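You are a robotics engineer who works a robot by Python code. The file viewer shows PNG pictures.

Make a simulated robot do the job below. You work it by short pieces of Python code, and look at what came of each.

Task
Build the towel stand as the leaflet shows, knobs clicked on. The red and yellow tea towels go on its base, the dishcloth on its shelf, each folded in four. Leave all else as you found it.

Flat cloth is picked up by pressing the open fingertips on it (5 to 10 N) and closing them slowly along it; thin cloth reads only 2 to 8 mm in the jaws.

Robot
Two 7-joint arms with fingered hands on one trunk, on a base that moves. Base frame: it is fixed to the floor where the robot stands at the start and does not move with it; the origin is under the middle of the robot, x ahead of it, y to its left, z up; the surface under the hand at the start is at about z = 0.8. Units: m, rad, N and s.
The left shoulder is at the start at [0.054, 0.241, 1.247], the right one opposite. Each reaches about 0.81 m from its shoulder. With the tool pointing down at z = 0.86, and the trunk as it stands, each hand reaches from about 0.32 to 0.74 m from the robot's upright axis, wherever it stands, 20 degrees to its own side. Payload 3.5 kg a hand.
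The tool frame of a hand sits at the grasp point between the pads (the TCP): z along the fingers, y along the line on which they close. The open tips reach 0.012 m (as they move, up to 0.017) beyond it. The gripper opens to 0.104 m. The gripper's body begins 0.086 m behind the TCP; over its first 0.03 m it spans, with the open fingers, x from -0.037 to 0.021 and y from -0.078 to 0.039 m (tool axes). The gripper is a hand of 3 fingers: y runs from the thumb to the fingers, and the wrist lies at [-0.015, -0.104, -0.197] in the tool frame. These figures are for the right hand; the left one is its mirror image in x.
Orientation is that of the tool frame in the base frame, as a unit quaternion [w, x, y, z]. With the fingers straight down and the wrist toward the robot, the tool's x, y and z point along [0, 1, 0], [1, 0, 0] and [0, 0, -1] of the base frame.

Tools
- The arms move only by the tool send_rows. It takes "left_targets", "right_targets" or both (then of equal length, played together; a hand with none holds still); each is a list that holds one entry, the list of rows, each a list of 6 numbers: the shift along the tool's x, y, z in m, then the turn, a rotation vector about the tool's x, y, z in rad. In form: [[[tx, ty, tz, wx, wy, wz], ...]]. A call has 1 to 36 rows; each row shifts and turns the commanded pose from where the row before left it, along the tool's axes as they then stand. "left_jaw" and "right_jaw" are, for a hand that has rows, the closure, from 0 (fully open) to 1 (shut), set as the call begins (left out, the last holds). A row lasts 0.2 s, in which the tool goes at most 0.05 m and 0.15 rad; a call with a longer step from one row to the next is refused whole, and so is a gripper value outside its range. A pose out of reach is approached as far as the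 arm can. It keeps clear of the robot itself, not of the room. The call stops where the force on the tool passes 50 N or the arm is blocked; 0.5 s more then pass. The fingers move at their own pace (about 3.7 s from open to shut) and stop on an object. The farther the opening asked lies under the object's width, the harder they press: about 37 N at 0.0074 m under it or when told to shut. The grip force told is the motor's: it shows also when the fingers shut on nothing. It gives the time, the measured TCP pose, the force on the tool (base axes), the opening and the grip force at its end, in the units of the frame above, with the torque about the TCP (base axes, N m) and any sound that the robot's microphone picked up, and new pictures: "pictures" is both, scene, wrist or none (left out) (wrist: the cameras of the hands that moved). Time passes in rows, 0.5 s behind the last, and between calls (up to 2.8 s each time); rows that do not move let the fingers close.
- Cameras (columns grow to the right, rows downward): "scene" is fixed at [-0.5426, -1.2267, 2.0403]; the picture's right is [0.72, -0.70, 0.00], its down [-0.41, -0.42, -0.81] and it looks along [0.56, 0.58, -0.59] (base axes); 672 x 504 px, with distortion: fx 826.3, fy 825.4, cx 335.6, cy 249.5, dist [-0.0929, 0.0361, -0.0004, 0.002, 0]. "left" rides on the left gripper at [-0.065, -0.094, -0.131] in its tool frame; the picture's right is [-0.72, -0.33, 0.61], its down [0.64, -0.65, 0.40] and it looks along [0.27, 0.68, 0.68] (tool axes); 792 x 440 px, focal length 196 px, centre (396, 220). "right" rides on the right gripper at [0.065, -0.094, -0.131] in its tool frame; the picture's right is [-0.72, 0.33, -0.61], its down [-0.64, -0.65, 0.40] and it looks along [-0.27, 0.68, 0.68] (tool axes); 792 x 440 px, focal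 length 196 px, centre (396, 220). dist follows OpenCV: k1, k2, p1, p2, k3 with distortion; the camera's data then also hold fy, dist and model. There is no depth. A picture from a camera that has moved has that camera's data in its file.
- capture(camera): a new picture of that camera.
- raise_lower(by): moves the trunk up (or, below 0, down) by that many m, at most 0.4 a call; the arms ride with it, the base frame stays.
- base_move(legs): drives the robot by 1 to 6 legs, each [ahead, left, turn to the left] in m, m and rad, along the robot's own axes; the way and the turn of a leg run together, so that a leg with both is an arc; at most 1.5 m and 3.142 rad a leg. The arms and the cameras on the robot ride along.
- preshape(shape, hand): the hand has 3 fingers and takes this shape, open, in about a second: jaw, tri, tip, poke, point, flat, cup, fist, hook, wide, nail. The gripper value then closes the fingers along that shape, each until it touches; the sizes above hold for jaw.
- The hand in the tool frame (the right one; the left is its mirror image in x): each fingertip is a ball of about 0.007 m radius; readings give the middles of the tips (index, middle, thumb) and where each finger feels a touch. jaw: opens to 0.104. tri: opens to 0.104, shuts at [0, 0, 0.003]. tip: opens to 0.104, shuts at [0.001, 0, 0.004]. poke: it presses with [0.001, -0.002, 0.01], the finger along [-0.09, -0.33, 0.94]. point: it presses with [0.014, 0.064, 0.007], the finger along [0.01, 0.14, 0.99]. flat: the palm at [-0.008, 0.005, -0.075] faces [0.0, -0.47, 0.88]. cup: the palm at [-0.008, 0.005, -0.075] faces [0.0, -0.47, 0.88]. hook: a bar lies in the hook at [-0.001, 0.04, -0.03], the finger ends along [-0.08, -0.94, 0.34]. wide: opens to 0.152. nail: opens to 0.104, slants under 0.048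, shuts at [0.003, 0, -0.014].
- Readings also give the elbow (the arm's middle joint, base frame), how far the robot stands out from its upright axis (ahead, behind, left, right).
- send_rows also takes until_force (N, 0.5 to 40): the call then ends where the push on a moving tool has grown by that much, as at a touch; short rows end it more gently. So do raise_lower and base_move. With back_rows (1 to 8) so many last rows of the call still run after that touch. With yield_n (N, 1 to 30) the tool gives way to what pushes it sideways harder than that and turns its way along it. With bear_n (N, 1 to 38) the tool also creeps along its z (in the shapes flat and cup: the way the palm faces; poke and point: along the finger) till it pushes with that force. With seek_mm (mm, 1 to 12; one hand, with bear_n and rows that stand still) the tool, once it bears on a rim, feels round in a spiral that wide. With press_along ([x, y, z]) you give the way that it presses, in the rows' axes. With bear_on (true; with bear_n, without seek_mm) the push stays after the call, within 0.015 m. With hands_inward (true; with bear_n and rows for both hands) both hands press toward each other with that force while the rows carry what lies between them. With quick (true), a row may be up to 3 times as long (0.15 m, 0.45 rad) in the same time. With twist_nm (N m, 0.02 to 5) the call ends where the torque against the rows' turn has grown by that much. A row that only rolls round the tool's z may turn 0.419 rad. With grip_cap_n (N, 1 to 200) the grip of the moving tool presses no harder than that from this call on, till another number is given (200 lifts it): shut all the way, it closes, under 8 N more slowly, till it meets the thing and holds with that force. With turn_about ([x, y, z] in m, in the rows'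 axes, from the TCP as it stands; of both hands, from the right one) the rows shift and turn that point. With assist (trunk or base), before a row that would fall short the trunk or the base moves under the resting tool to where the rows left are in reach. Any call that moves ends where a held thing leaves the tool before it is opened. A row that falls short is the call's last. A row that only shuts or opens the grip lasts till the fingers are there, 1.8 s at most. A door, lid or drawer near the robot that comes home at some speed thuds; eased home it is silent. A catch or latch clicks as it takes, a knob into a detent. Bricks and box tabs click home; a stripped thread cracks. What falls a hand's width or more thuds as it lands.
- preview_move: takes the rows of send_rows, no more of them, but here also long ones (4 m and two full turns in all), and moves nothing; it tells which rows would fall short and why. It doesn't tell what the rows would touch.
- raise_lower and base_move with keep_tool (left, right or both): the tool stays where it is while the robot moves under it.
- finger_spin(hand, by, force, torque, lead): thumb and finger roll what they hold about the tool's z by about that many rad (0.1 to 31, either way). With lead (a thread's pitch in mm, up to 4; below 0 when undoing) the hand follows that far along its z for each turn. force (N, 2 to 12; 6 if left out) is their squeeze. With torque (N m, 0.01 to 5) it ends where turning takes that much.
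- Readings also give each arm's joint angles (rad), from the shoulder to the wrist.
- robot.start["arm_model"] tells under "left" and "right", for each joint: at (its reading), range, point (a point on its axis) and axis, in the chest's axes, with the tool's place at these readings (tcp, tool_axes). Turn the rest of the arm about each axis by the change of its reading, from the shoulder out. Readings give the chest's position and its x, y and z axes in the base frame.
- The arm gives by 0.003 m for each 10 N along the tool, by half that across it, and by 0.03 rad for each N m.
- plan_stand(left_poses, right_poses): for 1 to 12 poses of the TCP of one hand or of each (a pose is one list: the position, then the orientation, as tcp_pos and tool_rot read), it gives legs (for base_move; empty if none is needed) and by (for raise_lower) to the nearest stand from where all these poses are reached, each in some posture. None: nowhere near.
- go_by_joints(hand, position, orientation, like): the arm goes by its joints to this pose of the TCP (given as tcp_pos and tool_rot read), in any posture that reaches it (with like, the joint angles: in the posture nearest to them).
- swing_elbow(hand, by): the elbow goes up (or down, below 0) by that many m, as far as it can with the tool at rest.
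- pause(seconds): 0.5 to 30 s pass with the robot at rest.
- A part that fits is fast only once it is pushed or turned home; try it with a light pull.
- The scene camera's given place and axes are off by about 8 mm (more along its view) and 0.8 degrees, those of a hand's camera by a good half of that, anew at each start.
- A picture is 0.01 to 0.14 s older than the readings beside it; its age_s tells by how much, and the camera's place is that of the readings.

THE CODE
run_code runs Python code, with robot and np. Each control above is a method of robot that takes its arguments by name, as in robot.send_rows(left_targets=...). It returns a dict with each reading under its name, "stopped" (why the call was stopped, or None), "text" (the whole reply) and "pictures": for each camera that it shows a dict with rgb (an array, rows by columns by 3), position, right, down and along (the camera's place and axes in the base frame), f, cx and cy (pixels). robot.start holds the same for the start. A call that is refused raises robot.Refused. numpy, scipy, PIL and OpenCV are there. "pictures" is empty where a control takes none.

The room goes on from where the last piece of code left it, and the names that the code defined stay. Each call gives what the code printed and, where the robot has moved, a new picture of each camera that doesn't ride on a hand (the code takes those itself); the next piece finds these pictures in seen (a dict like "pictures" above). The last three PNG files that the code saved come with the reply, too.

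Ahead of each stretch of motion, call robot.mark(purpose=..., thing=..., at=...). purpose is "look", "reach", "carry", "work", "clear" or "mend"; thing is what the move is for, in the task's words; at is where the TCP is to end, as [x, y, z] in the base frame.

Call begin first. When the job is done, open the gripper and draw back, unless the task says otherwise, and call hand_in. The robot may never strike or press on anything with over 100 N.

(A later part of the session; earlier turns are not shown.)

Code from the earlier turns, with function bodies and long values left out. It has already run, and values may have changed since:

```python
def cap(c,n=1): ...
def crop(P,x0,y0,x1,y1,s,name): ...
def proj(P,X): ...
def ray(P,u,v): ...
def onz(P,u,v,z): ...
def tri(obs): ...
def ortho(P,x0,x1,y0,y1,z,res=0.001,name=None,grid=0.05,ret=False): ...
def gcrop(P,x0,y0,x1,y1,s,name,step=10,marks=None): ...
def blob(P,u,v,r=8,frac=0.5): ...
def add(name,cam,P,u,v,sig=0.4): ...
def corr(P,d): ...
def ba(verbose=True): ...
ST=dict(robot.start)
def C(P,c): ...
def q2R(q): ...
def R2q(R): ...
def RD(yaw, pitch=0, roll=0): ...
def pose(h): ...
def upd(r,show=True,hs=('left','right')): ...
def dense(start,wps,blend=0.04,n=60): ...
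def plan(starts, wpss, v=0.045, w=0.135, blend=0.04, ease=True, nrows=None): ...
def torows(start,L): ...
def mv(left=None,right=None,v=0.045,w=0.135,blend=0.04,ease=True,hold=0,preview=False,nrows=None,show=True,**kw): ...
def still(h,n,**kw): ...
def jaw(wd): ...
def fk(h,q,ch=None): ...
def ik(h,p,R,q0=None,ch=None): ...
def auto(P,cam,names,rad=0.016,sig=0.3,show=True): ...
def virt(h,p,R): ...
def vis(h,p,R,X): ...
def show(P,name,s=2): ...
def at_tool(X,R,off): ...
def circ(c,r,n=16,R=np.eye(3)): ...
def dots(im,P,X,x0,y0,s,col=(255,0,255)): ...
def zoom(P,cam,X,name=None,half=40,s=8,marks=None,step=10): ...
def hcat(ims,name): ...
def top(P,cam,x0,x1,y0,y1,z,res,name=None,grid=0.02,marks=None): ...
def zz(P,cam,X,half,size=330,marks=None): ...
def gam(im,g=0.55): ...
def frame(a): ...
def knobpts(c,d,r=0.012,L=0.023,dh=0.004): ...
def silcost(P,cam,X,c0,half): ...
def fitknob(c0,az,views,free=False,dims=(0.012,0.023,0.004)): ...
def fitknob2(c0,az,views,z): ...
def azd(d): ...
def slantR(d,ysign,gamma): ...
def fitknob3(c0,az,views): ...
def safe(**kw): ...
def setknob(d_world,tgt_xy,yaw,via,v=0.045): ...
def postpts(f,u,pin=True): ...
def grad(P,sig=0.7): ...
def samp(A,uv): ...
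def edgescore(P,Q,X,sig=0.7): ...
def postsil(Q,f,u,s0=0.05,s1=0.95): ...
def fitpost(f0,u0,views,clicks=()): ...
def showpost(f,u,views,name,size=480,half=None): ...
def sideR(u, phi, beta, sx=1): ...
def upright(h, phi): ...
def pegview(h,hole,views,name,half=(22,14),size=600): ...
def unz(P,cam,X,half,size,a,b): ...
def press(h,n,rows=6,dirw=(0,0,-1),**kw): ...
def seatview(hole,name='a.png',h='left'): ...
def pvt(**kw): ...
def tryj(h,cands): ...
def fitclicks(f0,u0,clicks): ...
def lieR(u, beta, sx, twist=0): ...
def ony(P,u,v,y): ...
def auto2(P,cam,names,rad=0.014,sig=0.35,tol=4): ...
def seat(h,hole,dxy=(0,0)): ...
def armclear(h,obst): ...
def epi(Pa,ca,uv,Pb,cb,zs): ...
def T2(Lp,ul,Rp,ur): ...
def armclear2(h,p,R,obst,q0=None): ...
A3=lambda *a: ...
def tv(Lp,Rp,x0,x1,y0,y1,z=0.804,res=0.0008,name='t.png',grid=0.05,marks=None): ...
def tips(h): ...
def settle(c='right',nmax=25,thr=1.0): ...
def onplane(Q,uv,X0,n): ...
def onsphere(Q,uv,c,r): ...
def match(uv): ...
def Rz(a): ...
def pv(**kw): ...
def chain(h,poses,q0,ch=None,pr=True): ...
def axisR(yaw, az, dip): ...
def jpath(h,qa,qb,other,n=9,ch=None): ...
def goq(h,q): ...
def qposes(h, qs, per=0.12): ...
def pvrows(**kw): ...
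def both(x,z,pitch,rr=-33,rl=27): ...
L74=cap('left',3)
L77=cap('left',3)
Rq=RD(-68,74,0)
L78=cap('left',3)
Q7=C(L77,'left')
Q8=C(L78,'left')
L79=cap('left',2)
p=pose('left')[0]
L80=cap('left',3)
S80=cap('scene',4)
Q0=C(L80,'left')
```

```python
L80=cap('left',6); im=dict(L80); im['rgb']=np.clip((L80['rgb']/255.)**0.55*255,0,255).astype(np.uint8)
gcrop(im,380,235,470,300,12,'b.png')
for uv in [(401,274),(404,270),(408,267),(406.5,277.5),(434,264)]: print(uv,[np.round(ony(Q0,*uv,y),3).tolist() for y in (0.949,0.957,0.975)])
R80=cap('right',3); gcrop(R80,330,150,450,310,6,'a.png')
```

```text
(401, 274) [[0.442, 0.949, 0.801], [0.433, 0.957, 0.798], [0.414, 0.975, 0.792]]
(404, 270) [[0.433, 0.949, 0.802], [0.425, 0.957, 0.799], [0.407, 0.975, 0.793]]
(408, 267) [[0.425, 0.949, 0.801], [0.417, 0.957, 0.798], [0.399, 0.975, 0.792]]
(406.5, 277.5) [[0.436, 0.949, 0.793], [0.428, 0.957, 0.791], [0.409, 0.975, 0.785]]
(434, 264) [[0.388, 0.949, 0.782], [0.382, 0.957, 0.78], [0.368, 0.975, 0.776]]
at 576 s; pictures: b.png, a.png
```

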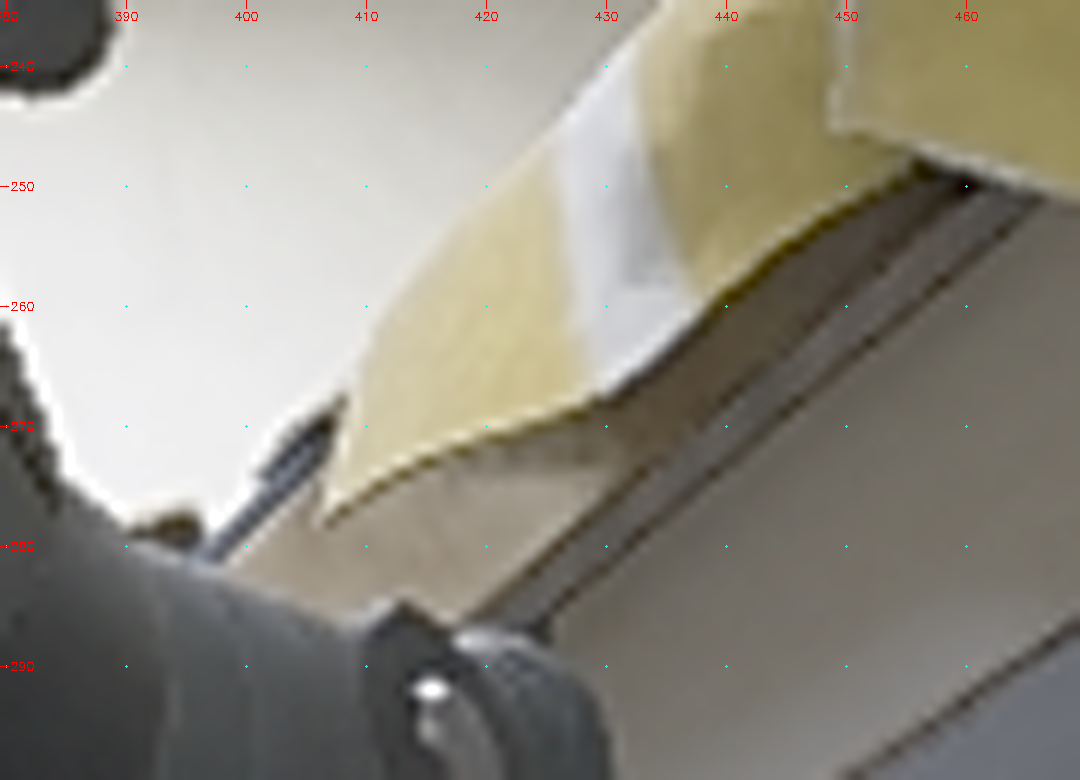

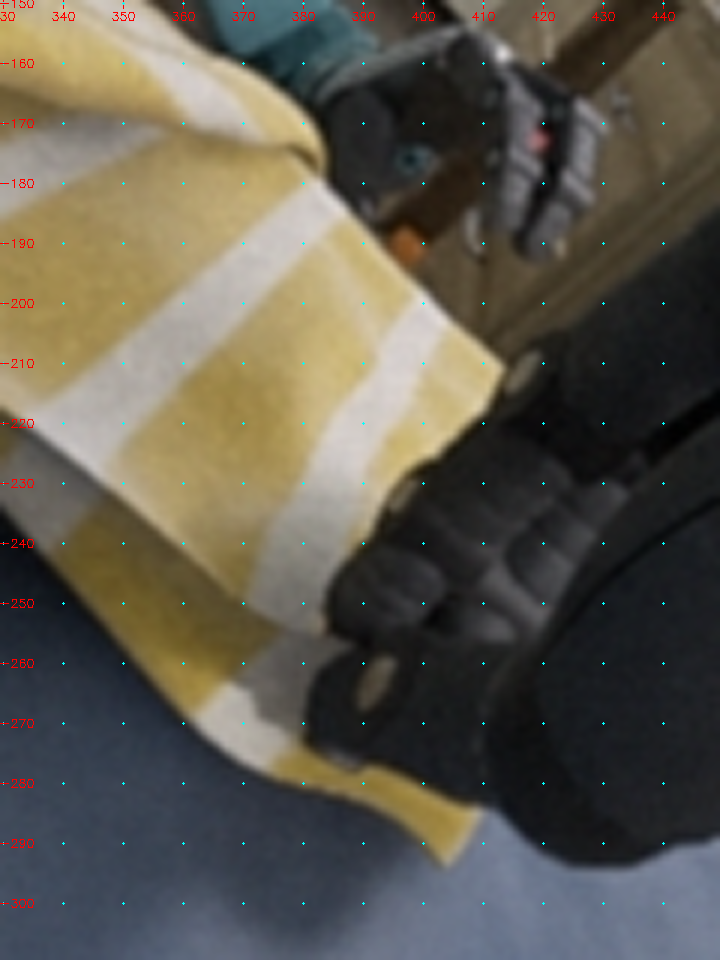

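```python
robot.mark(purpose='mend',thing='yellow tea towel, upper corner',at=[0.393,0.973,0.803])
r=safe(left=[(A3(0.388,0.975,0.794),Rq),(A3(0.395,0.954,0.796),Rq)],v=0.022,blend=0.008)
P=[(A3(0.395,0.954,0.797),Rq)]*2+[(A3(0.395,0.955,0.798),Rq),(A3(0.395,0.956,0.799),Rq),(A3(0.395,0.957,0.80),Rq),(A3(0.395,0.959,0.801),Rq),(A3(0.394,0.963,0.802),Rq),(A3(0.394,0.968,0.803),Rq),(A3(0.393,0.972,0.803),Rq)]+[(A3(0.393,0.973,0.803),Rq)]*3
upd(robot.send_rows(left_targets=[torows(pose('left'),P)],left_jaw=1.0,grip_cap_n=22),True,('left',))
print(ST['left_fingertips'])
L81=cap('left',3); S81=cap('scene',3); gcrop(L81,340,190,500,320,7,'b.png'); gcrop(S81,0,130,110,220,8,'c.png')
```

```text
t 577.3 stopped: None
  left [0.3949 0.9537 0.7957] yaw -69.3 z [ 0.36 -0.89 -0.28] F [-2.5, 2.3, -4.5] w 0.0605 g 0.1
  | left joints allow a turn about the tool's z of: [1.222, -1.92]
t 580.1 stopped: None
  left [0.3931 0.973  0.8027] yaw -67.5 z [ 0.36 -0.89 -0.28] F [-2.5, 1.9, -3.8] w 0.0 g 22.0
  | left_mean force: [-2.44, 2.03, -3.99] | right_mean force: [0.02, 1.27, 0.15] | left joints allow a turn about the tool's z of: [1.222, -1.92]
[[-0.0067, 0.0033, 0.0049], [0.0104, 0.0006, 0.0037], [0.0006, -0.0072, 0.0037]]
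at 581 s; pictures: scene, b.png, c.png
```

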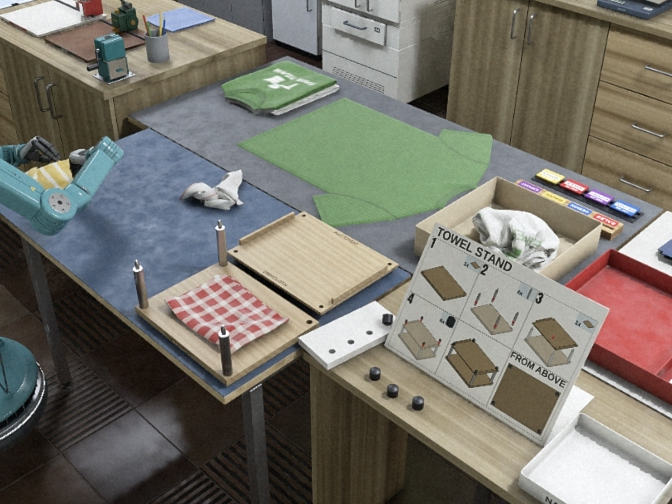

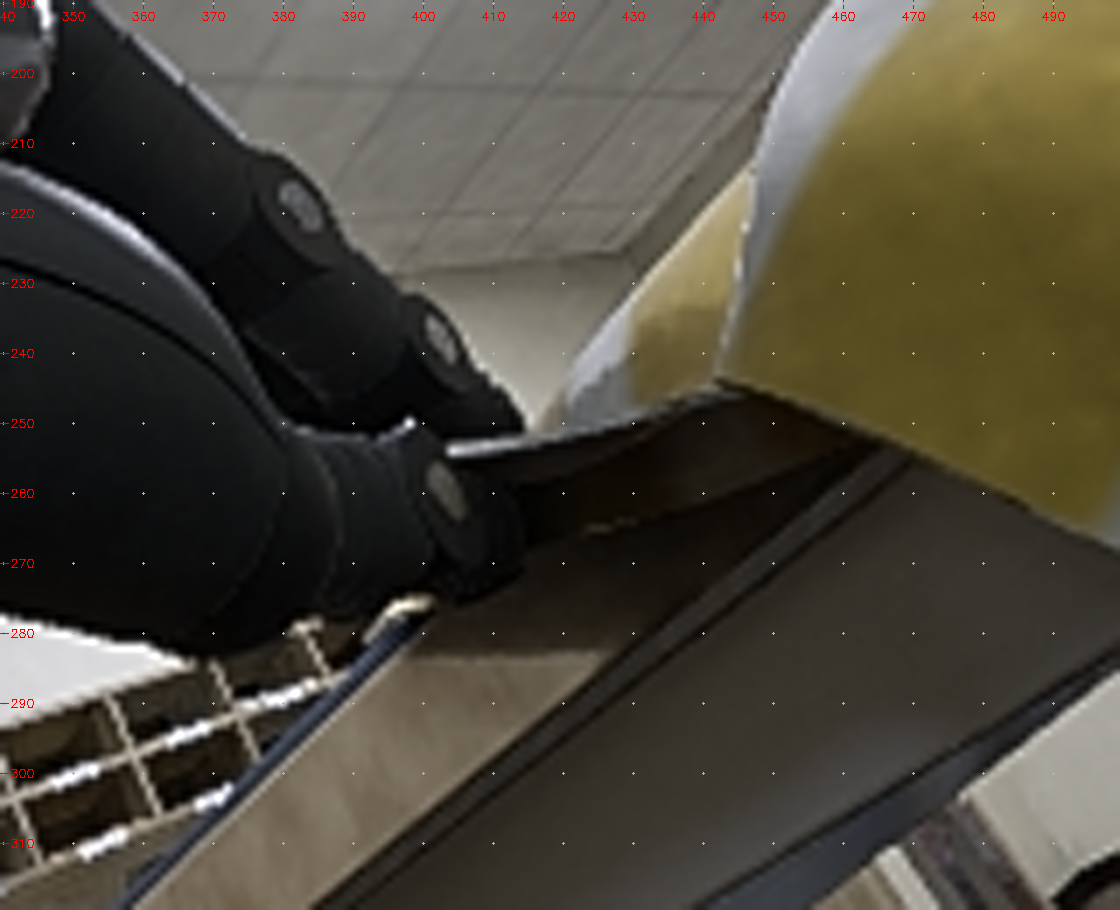

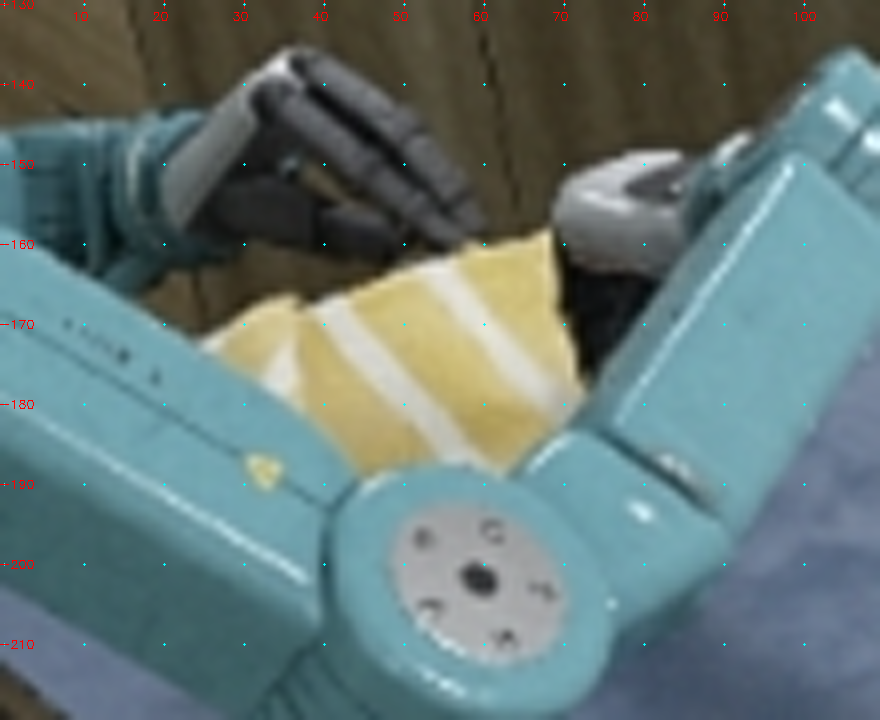

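```python
Q4=C(L74,'left'); Q1=C(L81,'left')
for uv in [(480,276),(520,245),(440,305)]: print('apron',np.round(onz(Q4,*uv,0.776),3))
print('edge',np.round(ony(Q4,470,241,0.949),3),np.round(ony(Q4,425,280,0.949),3),'C4',np.round(ony(Q1,391,282,0.95),3))
robot.mark(purpose='mend',thing='yellow tea towel, upper corner',at=[0.428,0.948,0.823])
Rq2=RD(-68,66,0)
r=safe(left=[(A3(0.40,0.97,0.826),RD(-68,70,0)),(A3(0.428,0.948,0.824),Rq2)],v=0.018,blend=0.008)
L82=cap('left',3); S82=cap('scene',3); gcrop(L82,340,190,500,320,7,'b.png'); gcrop(S82,0,130,110,220,8,'c.png')
```

```text
apron [0.566 0.541 0.776]
apron [0.4   0.588 0.776]
apron [0.777 0.534 0.776]
edge [0.322 0.949 0.772] [0.4   0.949 0.773] C4 [0.447 0.95  0.801]
t 582.2 stopped: None
  left [0.4282 0.948  0.8241] yaw -68.2 z [ 0.34 -0.85 -0.41] F [-2.5, 2.7, -3.1] w 0.0 g 22.4
  | left joints allow a turn about the tool's z of: [1.571, -1.745]
at 582 s; pictures: scene, b.png, c.png
```

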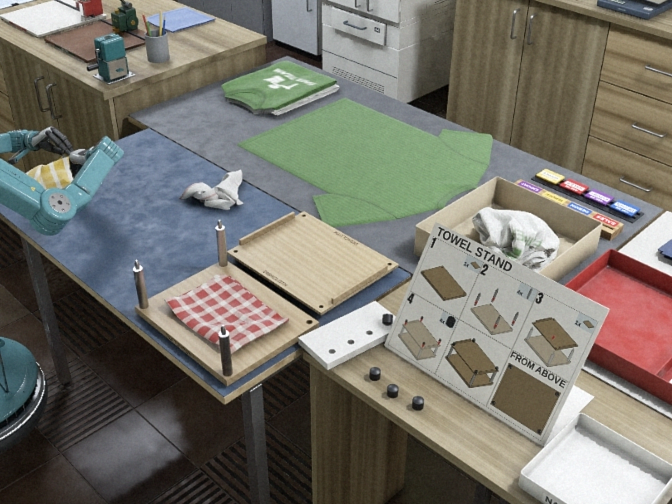

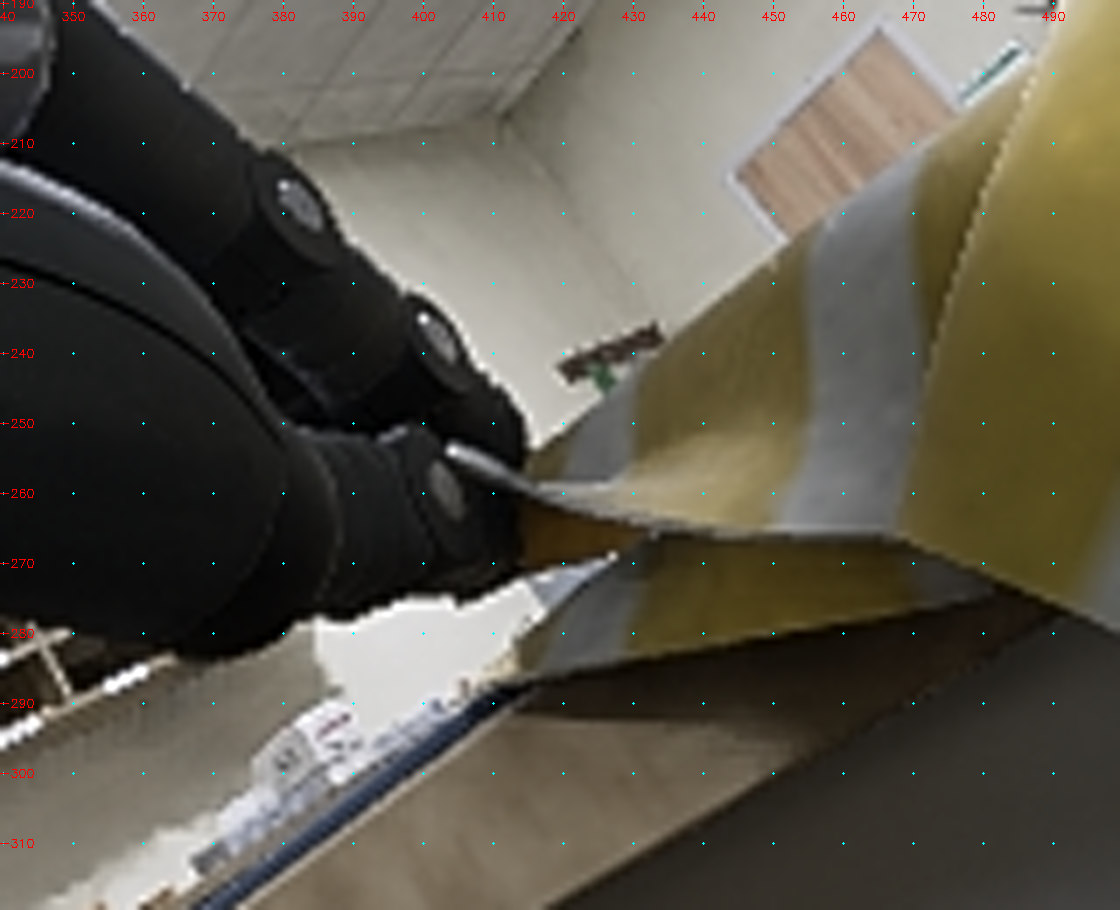

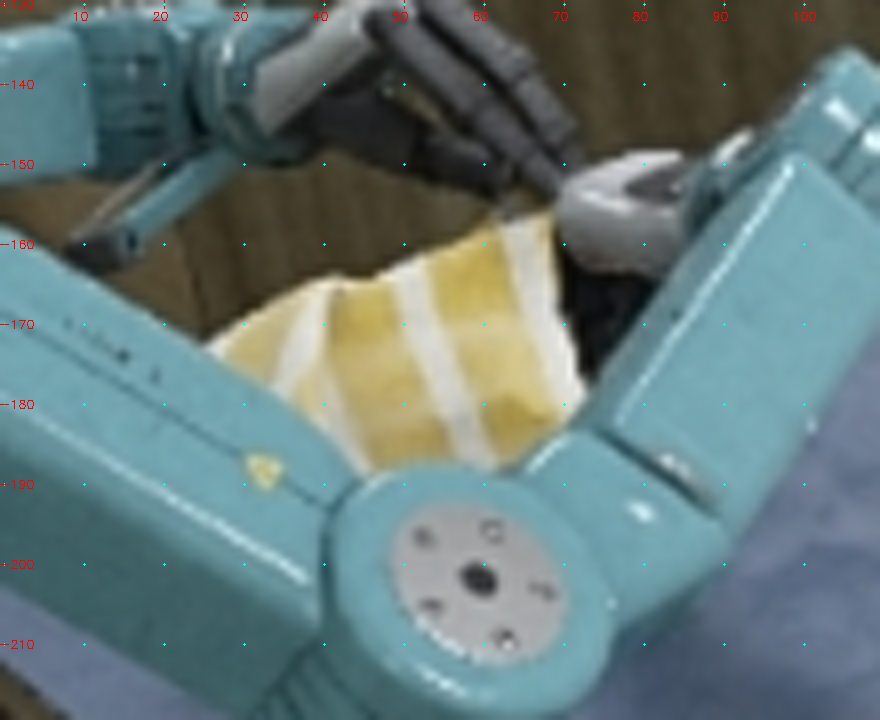

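```python
Q2=C(L82,'left')
for nm,uv,ys in [('top stripe inner',(426,262),(0.955,0.962)),('top stripe outer',(404,254),(0.955,0.962)),('low stripe inner',(428,285),(0.952,0.958)),('low stripe outer',(415,287),(0.95,0.955)),('top st2',(459,265),(0.96,0.97)),('low st2',(476,275),(0.96,0.97)),('C4',(402,290),(0.95,))]:
    print(nm,[np.round(ony(Q2,*uv,y),3).tolist() for y in ys])
```

```text
top stripe inner [[0.402, 0.955, 0.806], [0.396, 0.962, 0.805]]
top stripe outer [[0.415, 0.955, 0.822], [0.409, 0.962, 0.82]]
low stripe inner [[0.416, 0.952, 0.793], [0.41, 0.958, 0.793]]
low stripe outer [[0.43, 0.95, 0.797], [0.425, 0.955, 0.797]]
top st2 [[0.378, 0.96, 0.792], [0.372, 0.97, 0.792]]
low st2 [[0.373, 0.96, 0.782], [0.367, 0.97, 0.783]]
C4 [[0.446, 0.95, 0.802]]
at 582 s; pictures: none, as the robot has not moved
```

```python
r=mv(left=[(A3(0.428,0.948,0.829),Rq2)],nrows=3,ease=False,left_jaw=jaw(0.014))
r=safe(left=[(A3(0.415,0.982,0.834),Rq2)],v=0.018)
r=safe(left=[(A3(0.41,1.0,0.815),RD(-68,70,0)),(A3(0.41,0.995,0.797),Rq)],v=0.008,blend=0.004,left_jaw=jaw(0.06))
L83=cap('left',3); gcrop(L83,360,190,520,320,7,'b.png'); print(tips('left'))
```

```text
t 583.3 stopped: None
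  left [0.4282 0.9478 0.8289] yaw -68.3 z [ 0.34 -0.85 -0.41] F [-3.0, 2.0, -4.1] w 0.0174 g 0.0
  | left joints allow a turn about the tool's z of: [1.571, -1.745]
t 584.8 stopped: None
  left [0.4152 0.9826 0.8348] yaw -68.3 z [ 0.35 -0.85 -0.4 ] F [-1.8, 1.5, -4.0] w 0.0169 g 0.0
  | left joints allow a turn about the tool's z of: [1.571, -1.745]
t 586.9 stopped: None
  left [0.4088 0.9947 0.7968] yaw -67.6 z [ 0.36 -0.89 -0.28] F [-2.6, 2.3, -4.0] w 0.0583 g 0.0
  | left joints allow a turn about the tool's z of: [0.524, -1.92]
[array([0.40816734, 0.9799038 , 0.83112568]), array([0.42473393, 0.9853506 , 0.83148643]), array([0.40523481, 1.00144858, 0.75944714])]
at 587 s; pictures: scene, b.png
```

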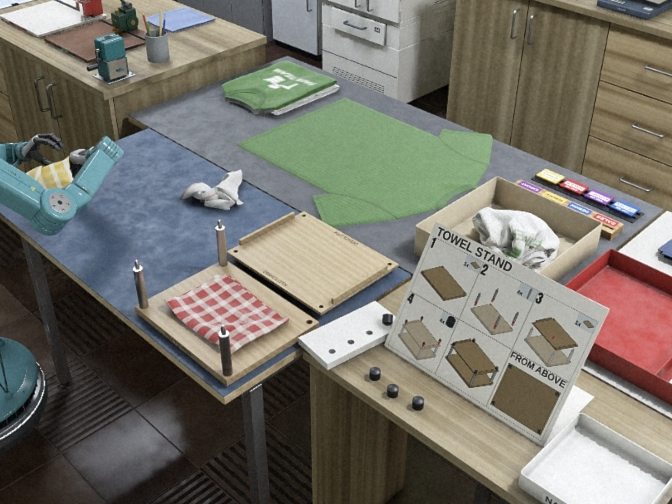

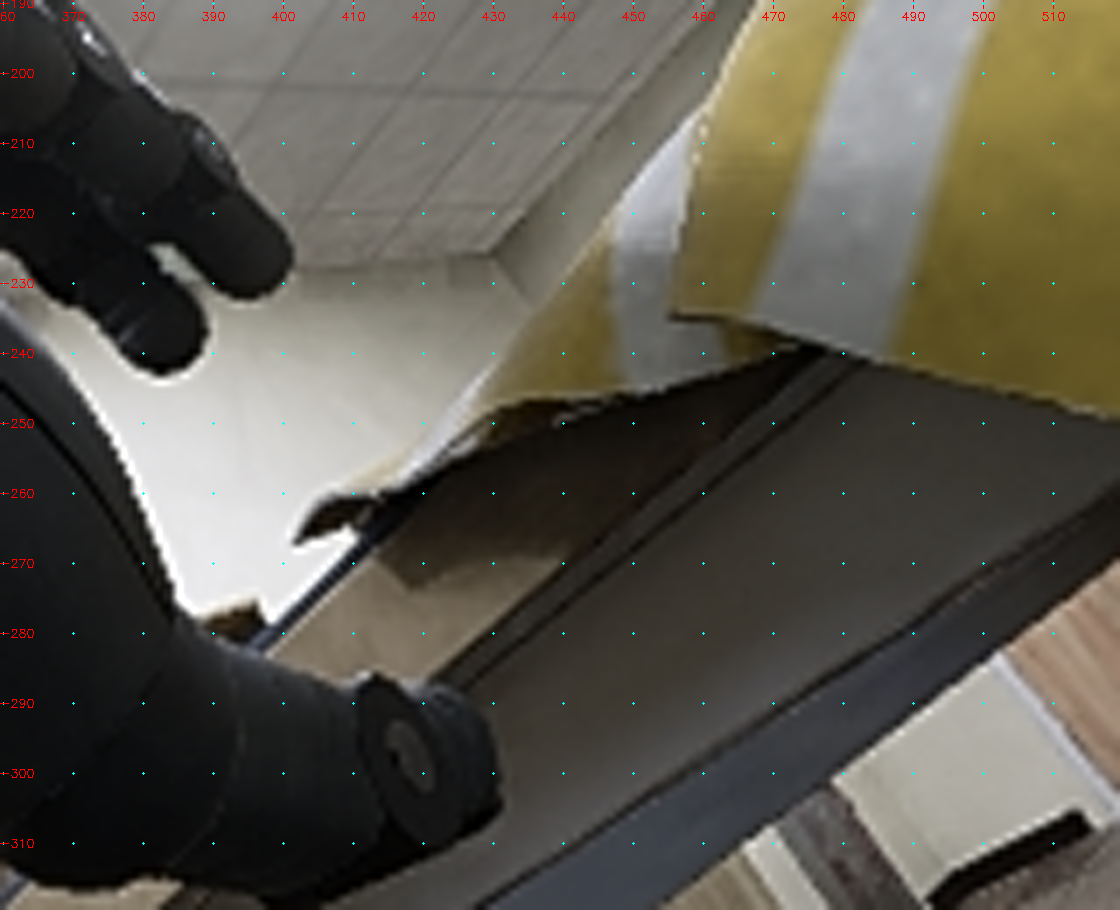

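```python
Q3_=C(L83,'left'); print([np.round(ony(Q3_,401.5,267,y),3).tolist() for y in (0.955,0.965,0.975)],np.round(ony(Q3_,410,265,0.95),3))
robot.mark(purpose='mend',thing='yellow tea towel, the two far corners',at=[0.395,0.955,0.775])
r=safe(left=[(A3(0.41,0.945,0.797),Rq),(A3(0.41,0.931,0.79),Rq)],v=0.022,blend=0.006)
r=mv(left=[(A3(0.41,0.931,0.7735),Rq)],nrows=5,ease=False,until_force=3)
(pl,Rl),(pr,Rr)=pose('left'),pose('right'); d=A3(-0.015,0.022,0)
r=safe(left=[(pl+d,Rq)],right=[(pr+d,Rr)],nrows=6)
r=safe(left=[(pl+d+A3(0,0.002,0.02),Rq),(A3(0.392,0.995,0.795),Rq)],v=0.022,blend=0.006)
L84=cap('left',3); gcrop(L84,360,190,520,320,7,'b.png'); print(tips('left'))
```

```text
[[0.454, 0.955, 0.805], [0.443, 0.965, 0.801], [0.433, 0.975, 0.797]] [0.445 0.95  0.801]
t 588.2 stopped: None
  left [0.4105 0.9336 0.7898] yaw -67.7 z [ 0.36 -0.89 -0.28] F [-3.8, 8.2, -2.4] w 0.0587 g 0.1
  | left_touch: [-, -, [-0.0028, -0.0428, 0.0114]] | left joints allow a turn about the tool's z of: [1.047, -1.92]
t 589.1 stopped: stopped in row 2 (left hand): the force on the tool changed by as much as was asked; the commanded pose now lies on the row's line, as far along as the tool got
  left [0.4104 0.9324 0.7877] yaw -67.5 z [ 0.36 -0.89 -0.28] F [-3.5, 6.1, -3.3] w 0.0605 g 0.0
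  | left_touch: [-, -, [-0.0006, -0.0375, 0.0094]] | left joints allow a turn about the tool's z of: [1.047, -1.92] | stopped in row 2 (left hand): the force on the tool changed by as much as was asked; the commanded pose now lies on the row's line, as far along as the tool got
t 590.8 stopped: None
  left [0.3952 0.9526 0.7876] yaw -68.2 z [ 0.36 -0.89 -0.27] F [-2.6, 1.8, -4.1] w 0.0594 g 0.0
  right [0.345  0.7832 0.8299] yaw 90.8 z [-0.01  0.34 -0.94] F [0.3, 1.0, -0.4] w 0.0 g 28.4
  | left joints allow a turn about the tool's z of: [1.222, -2.094] | right joints allow a turn about the tool's z of: [2.443, -2.443]
t 592.4 stopped: None
  left [0.392  0.9954 0.7952] yaw -68.2 z [ 0.36 -0.89 -0.27] F [-2.4, 2.4, -4.3] w 0.0594 g 0.2
  | left joints allow a turn about the tool's z of: [1.222, -2.094]
[array([0.39122605, 0.98064432, 0.82954022]), array([0.40780985, 0.98603582, 0.82993918]), array([0.38932415, 1.0020862 , 0.75857235])]
at 592 s; pictures: scene, b.png
```

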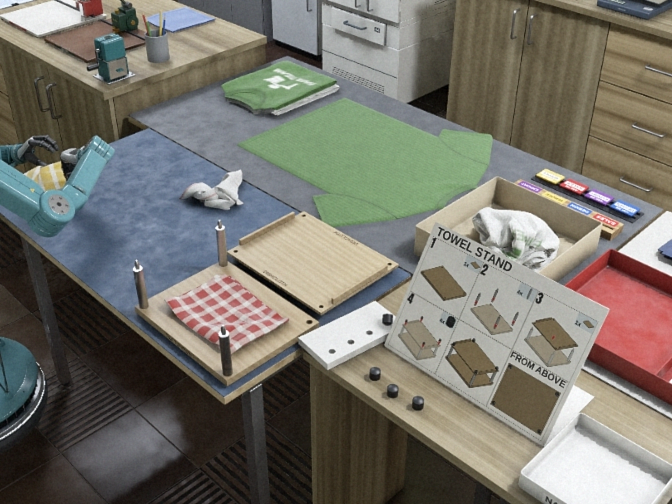

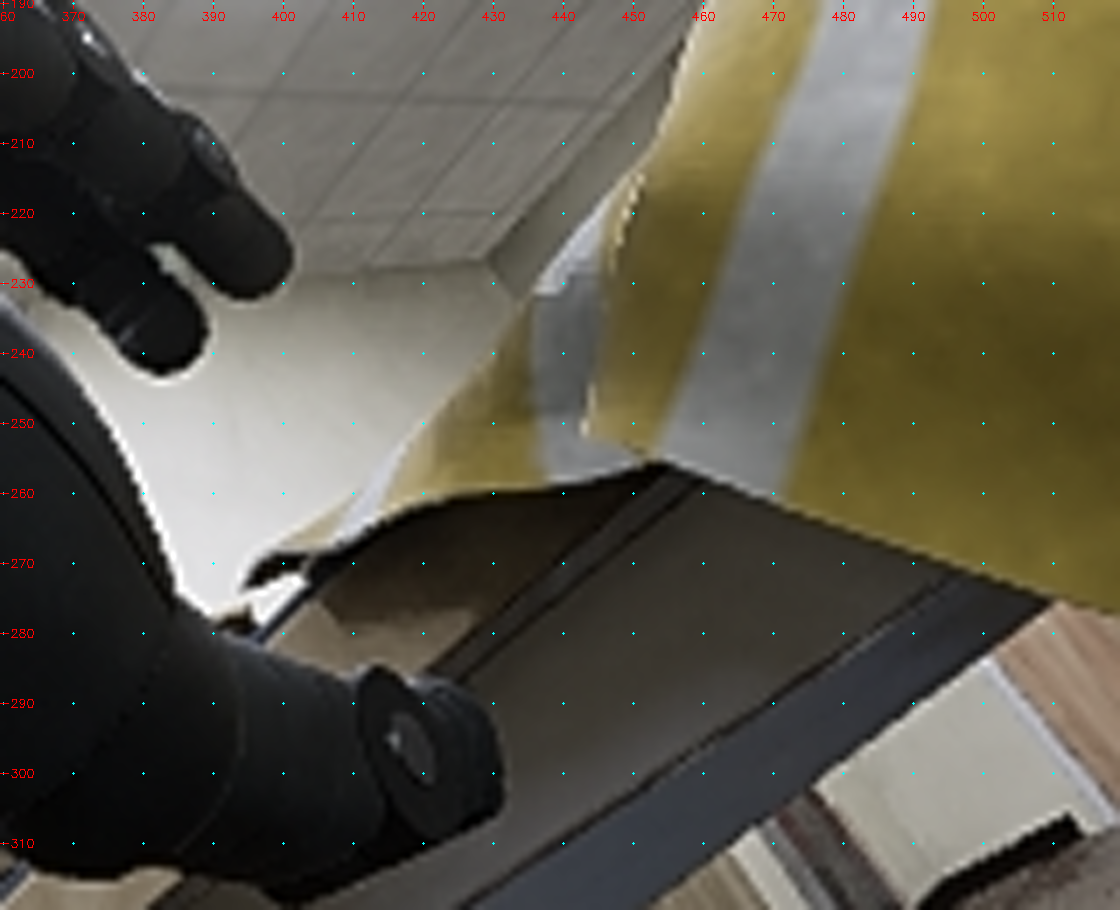

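```python
Q4_=C(L84,'left'); print([np.round(ony(Q4_,393.5,273,y),3).tolist() for y in (0.955,0.965,0.975)])
r=safe(left=[(A3(0.41,0.95,0.795),Rq),(A3(0.412,0.9395,0.787),Rq)],v=0.022,blend=0.006)
r=mv(left=[(A3(0.412,0.9395,0.773),Rq)],nrows=4,ease=False,until_force=3)
print(tips('left'))
```

```text
[[0.455, 0.955, 0.806], [0.443, 0.965, 0.802], [0.432, 0.975, 0.798]]
t 594.5 stopped: None
  left [0.4118 0.9402 0.7856] yaw -67.9 z [ 0.36 -0.89 -0.27] F [-3.6, 2.7, -3.9] w 0.0594 g 0.1
  | left joints allow a turn about the tool's z of: [0.524, -1.92]
t 595.8 stopped: None
  left [0.4128 0.9396 0.7741] yaw -67.5 z [ 0.36 -0.89 -0.28] F [-2.7, 2.3, -3.9] w 0.0596 g 0.1
  | left joints allow a turn about the tool's z of: [0.175, -2.094]
[array([0.41219477, 0.92479942, 0.80842429]), array([0.42825832, 0.92990002, 0.80905369]), array([0.40999958, 0.94631286, 0.73748654])]
at 596 s; pictures: scene
```

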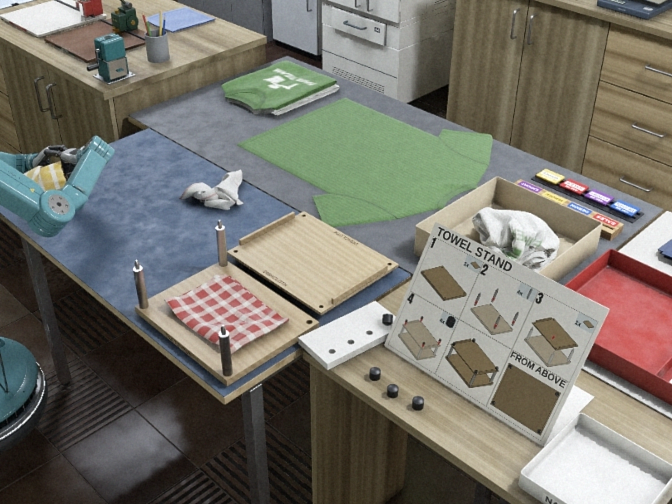

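```python
r=safe(left=[(A3(0.412,0.941,0.7722),Rq),(A3(0.397,0.9595,0.7722),Rq)],nrows=6,blend=0.001)
r=safe(left=[(A3(0.397,0.961,0.793),Rq),(A3(0.395,1.0,0.795),Rq)],v=0.022,blend=0.006)
L85=cap('left',3); gcrop(L85,360,190,520,320,7,'b.png'); print(tips('left'))
```

```text
t 597.6 stopped: None
  left [0.3965 0.9586 0.7732] yaw -67.4 z [ 0.36 -0.89 -0.27] F [-2.4, 2.4, -0.6] w 0.0614 g 0.1
  | left joints allow a turn about the tool's z of: [0.349, -2.094]
t 599.0 stopped: None
  left [0.3948 1.0003 0.7941] yaw -68.9 z [ 0.36 -0.89 -0.28] F [-3.0, 2.3, -4.1] w 0.0592 g 0.0
  | left joints allow a turn about the tool's z of: [1.047, -2.094]
[array([0.3940434 , 0.98522103, 0.82829989]), array([0.4097714 , 0.9908629 , 0.82932922]), array([0.39215488, 1.00731258, 0.7575312 ])]
at 599 s; pictures: scene, b.png
```

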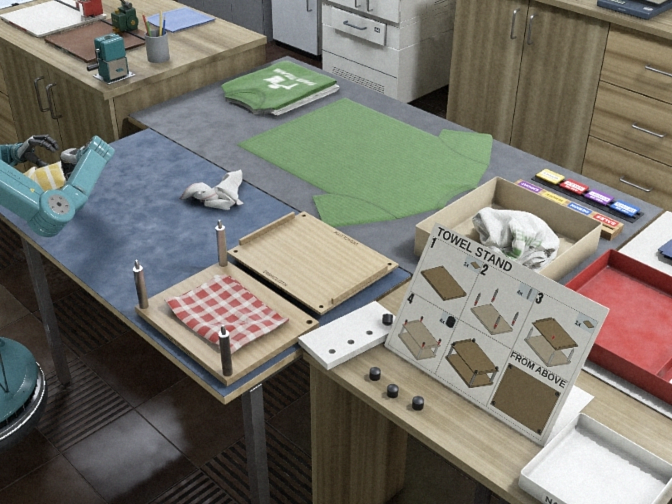

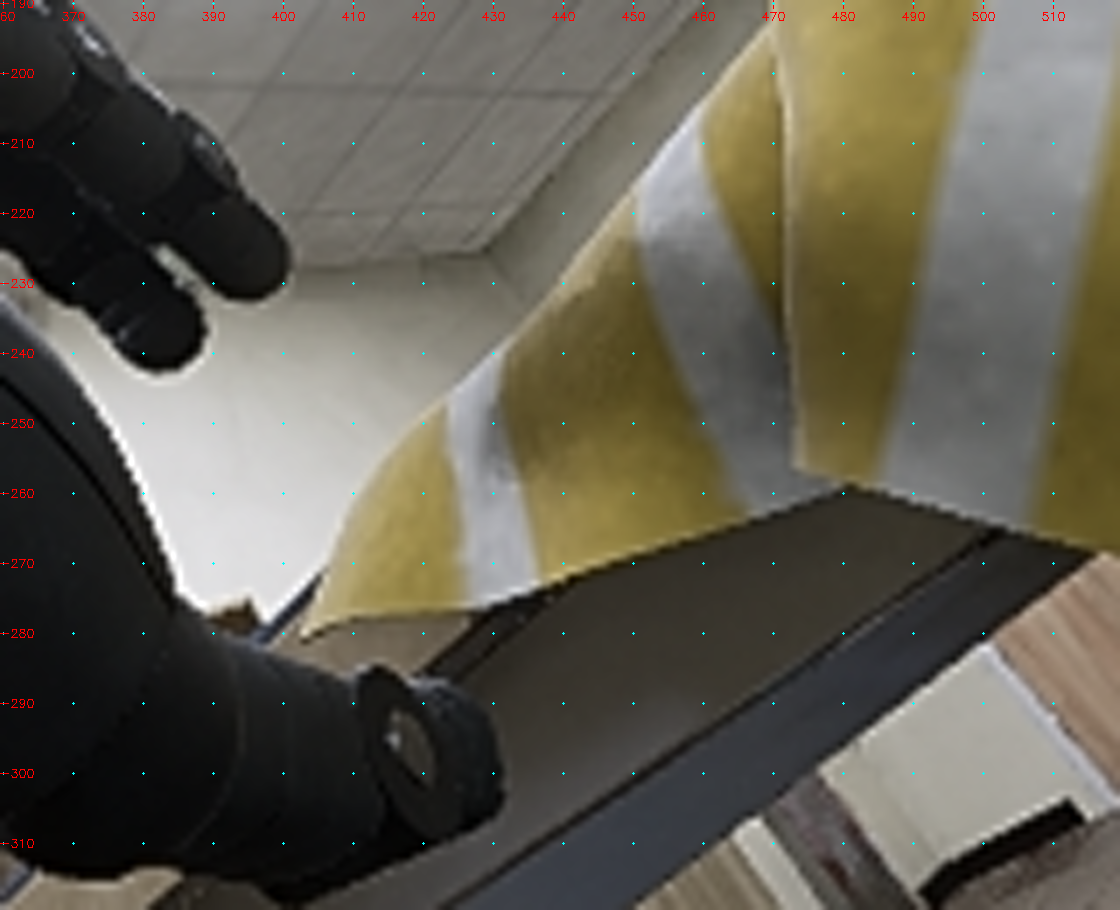

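```python
Q5=C(L85,'left'); print(proj(Q5,A3(0.446,0.95,0.801))[0],proj(Q5,A3(0.431,0.968,0.795))[0])
for uv in [(403,281),(412,277.5),(426,276.5),(436,274),(467,263)]: print(uv,[np.round(ony(Q5,*uv,y),3).tolist() for y in (0.965,0.975,0.985)])
```

```text
[[405.67000937 268.78282589]] [[404.04259446 269.98637   ]]
(403, 281) [[0.445, 0.965, 0.788], [0.434, 0.975, 0.785], [0.423, 0.985, 0.782]]
(412, 277.5) [[0.43, 0.965, 0.784], [0.42, 0.975, 0.781], [0.41, 0.985, 0.778]]
(426, 276.5) [[0.412, 0.965, 0.775], [0.403, 0.975, 0.773], [0.394, 0.985, 0.771]]
(436, 274) [[0.4, 0.965, 0.77], [0.392, 0.975, 0.769], [0.384, 0.985, 0.767]]
(467, 263) [[0.366, 0.965, 0.761], [0.36, 0.975, 0.76], [0.354, 0.985, 0.758]]
at 599 s; pictures: none, as the robot has not moved
```

```python
robot.mark(purpose='reach',thing='yellow tea towel, the two far corners',at=[0.408,0.964,0.803])
r=safe(left=[(A3(0.404,0.975,0.792),Rq),(A3(0.410,0.9515,0.793),Rq)],v=0.022,blend=0.008)
P=[(A3(0.41,0.9515,0.795),Rq),(A3(0.41,0.952,0.796),Rq),(A3(0.41,0.953,0.797),Rq),(A3(0.41,0.954,0.798),Rq),(A3(0.41,0.9555,0.799),Rq),(A3(0.41,0.957,0.80),Rq),(A3(0.409,0.959,0.801),Rq),(A3(0.409,0.961,0.802),Rq),(A3(0.408,0.963,0.803),Rq)]+[(A3(0.408,0.964,0.803),Rq)]*3
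upd(robot.send_rows(left_targets=[torows(pose('left'),P)],left_jaw=1.0,grip_cap_n=26),True,('left',))
print(ST['left_fingertips'])
L86=cap('left',5); im=dict(L86); im['rgb']=np.clip((L86['rgb']/255.)**0.6*255,0,255).astype(np.uint8); gcrop(im,350,200,490,310,8,'b.png')
```

```text
t 600.4 stopped: None
  left [0.4107 0.9516 0.7928] yaw -67.1 z [ 0.36 -0.89 -0.28] F [-2.8, 2.4, -3.9] w 0.0592 g 0.0
  | left joints allow a turn about the tool's z of: [1.047, -1.92]
t 603.3 stopped: None
  left [0.4072 0.9646 0.8045] yaw -68.9 z [ 0.35 -0.9  -0.27] F [-3.4, 2.8, 0.2] w 0.0 g 25.9
  | left_mean force: [-2.84, 2.65, -2.16] | right_mean force: [0.58, 1.66, -0.31] | left joints allow a turn about the tool's z of: [1.222, -1.92]
[[-0.0066, 0.0046, 0.0047], [0.0118, 0.004, 0.0049], [-0.0006, -0.0103, 0.0054]]
at 605 s; pictures: scene, b.png
```

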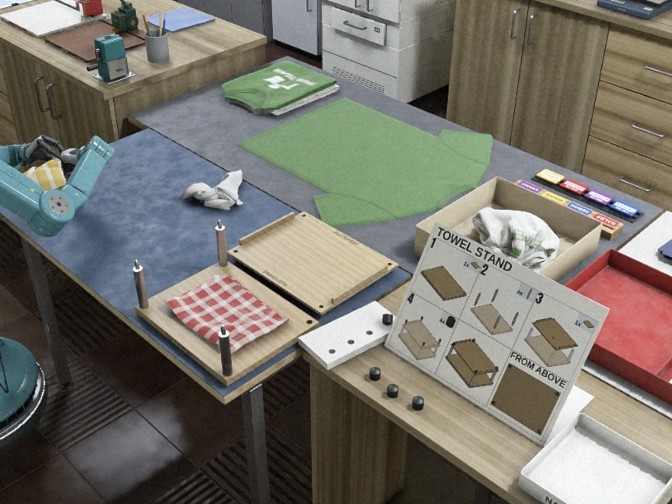

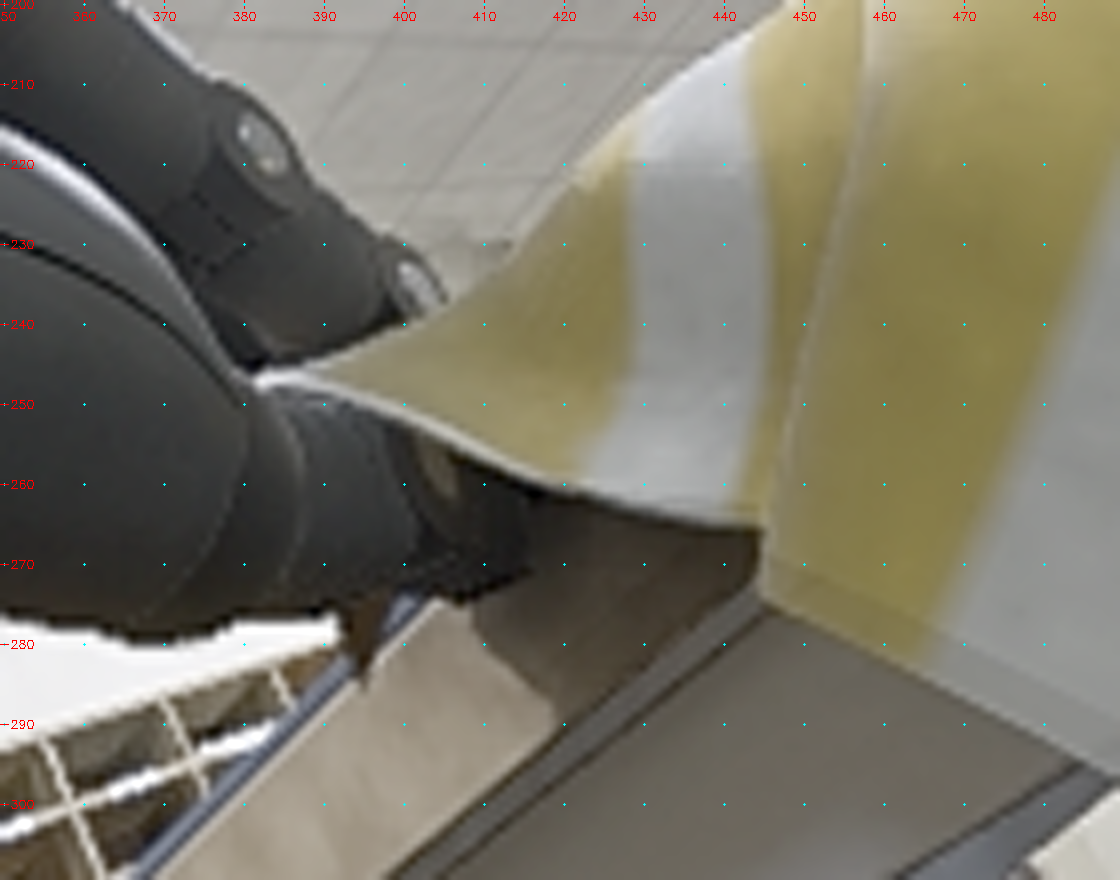

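```python
robot.mark(purpose='carry',thing='yellow tea towel',at=[0.40,0.76,1.2])
upd(robot.raise_lower(by=0.09)); print(ST['chest position'])
L87=cap('left',3); R87=cap('right',3); S87=cap('scene',3)
show(L87,'a.png',2); gcrop(S87,0,100,130,220,7,'c.png'); show(R87,'b.png',1.5)
```

```text
t 606.4 stopped: None
  left [0.4077 0.9641 0.8927] yaw -69.7 z [ 0.36 -0.89 -0.27] F [-2.8, 2.7, -4.5] w 0.0 g 26.4
  right [0.3451 0.7832 0.9192] yaw 90.8 z [-0.01  0.34 -0.94] F [0.7, 1.1, 0.6] w 0.0 g 27.5
[-0.0729, 0.857, 1.2531]
at 609 s; pictures: scene, a.png, c.png, b.png
```

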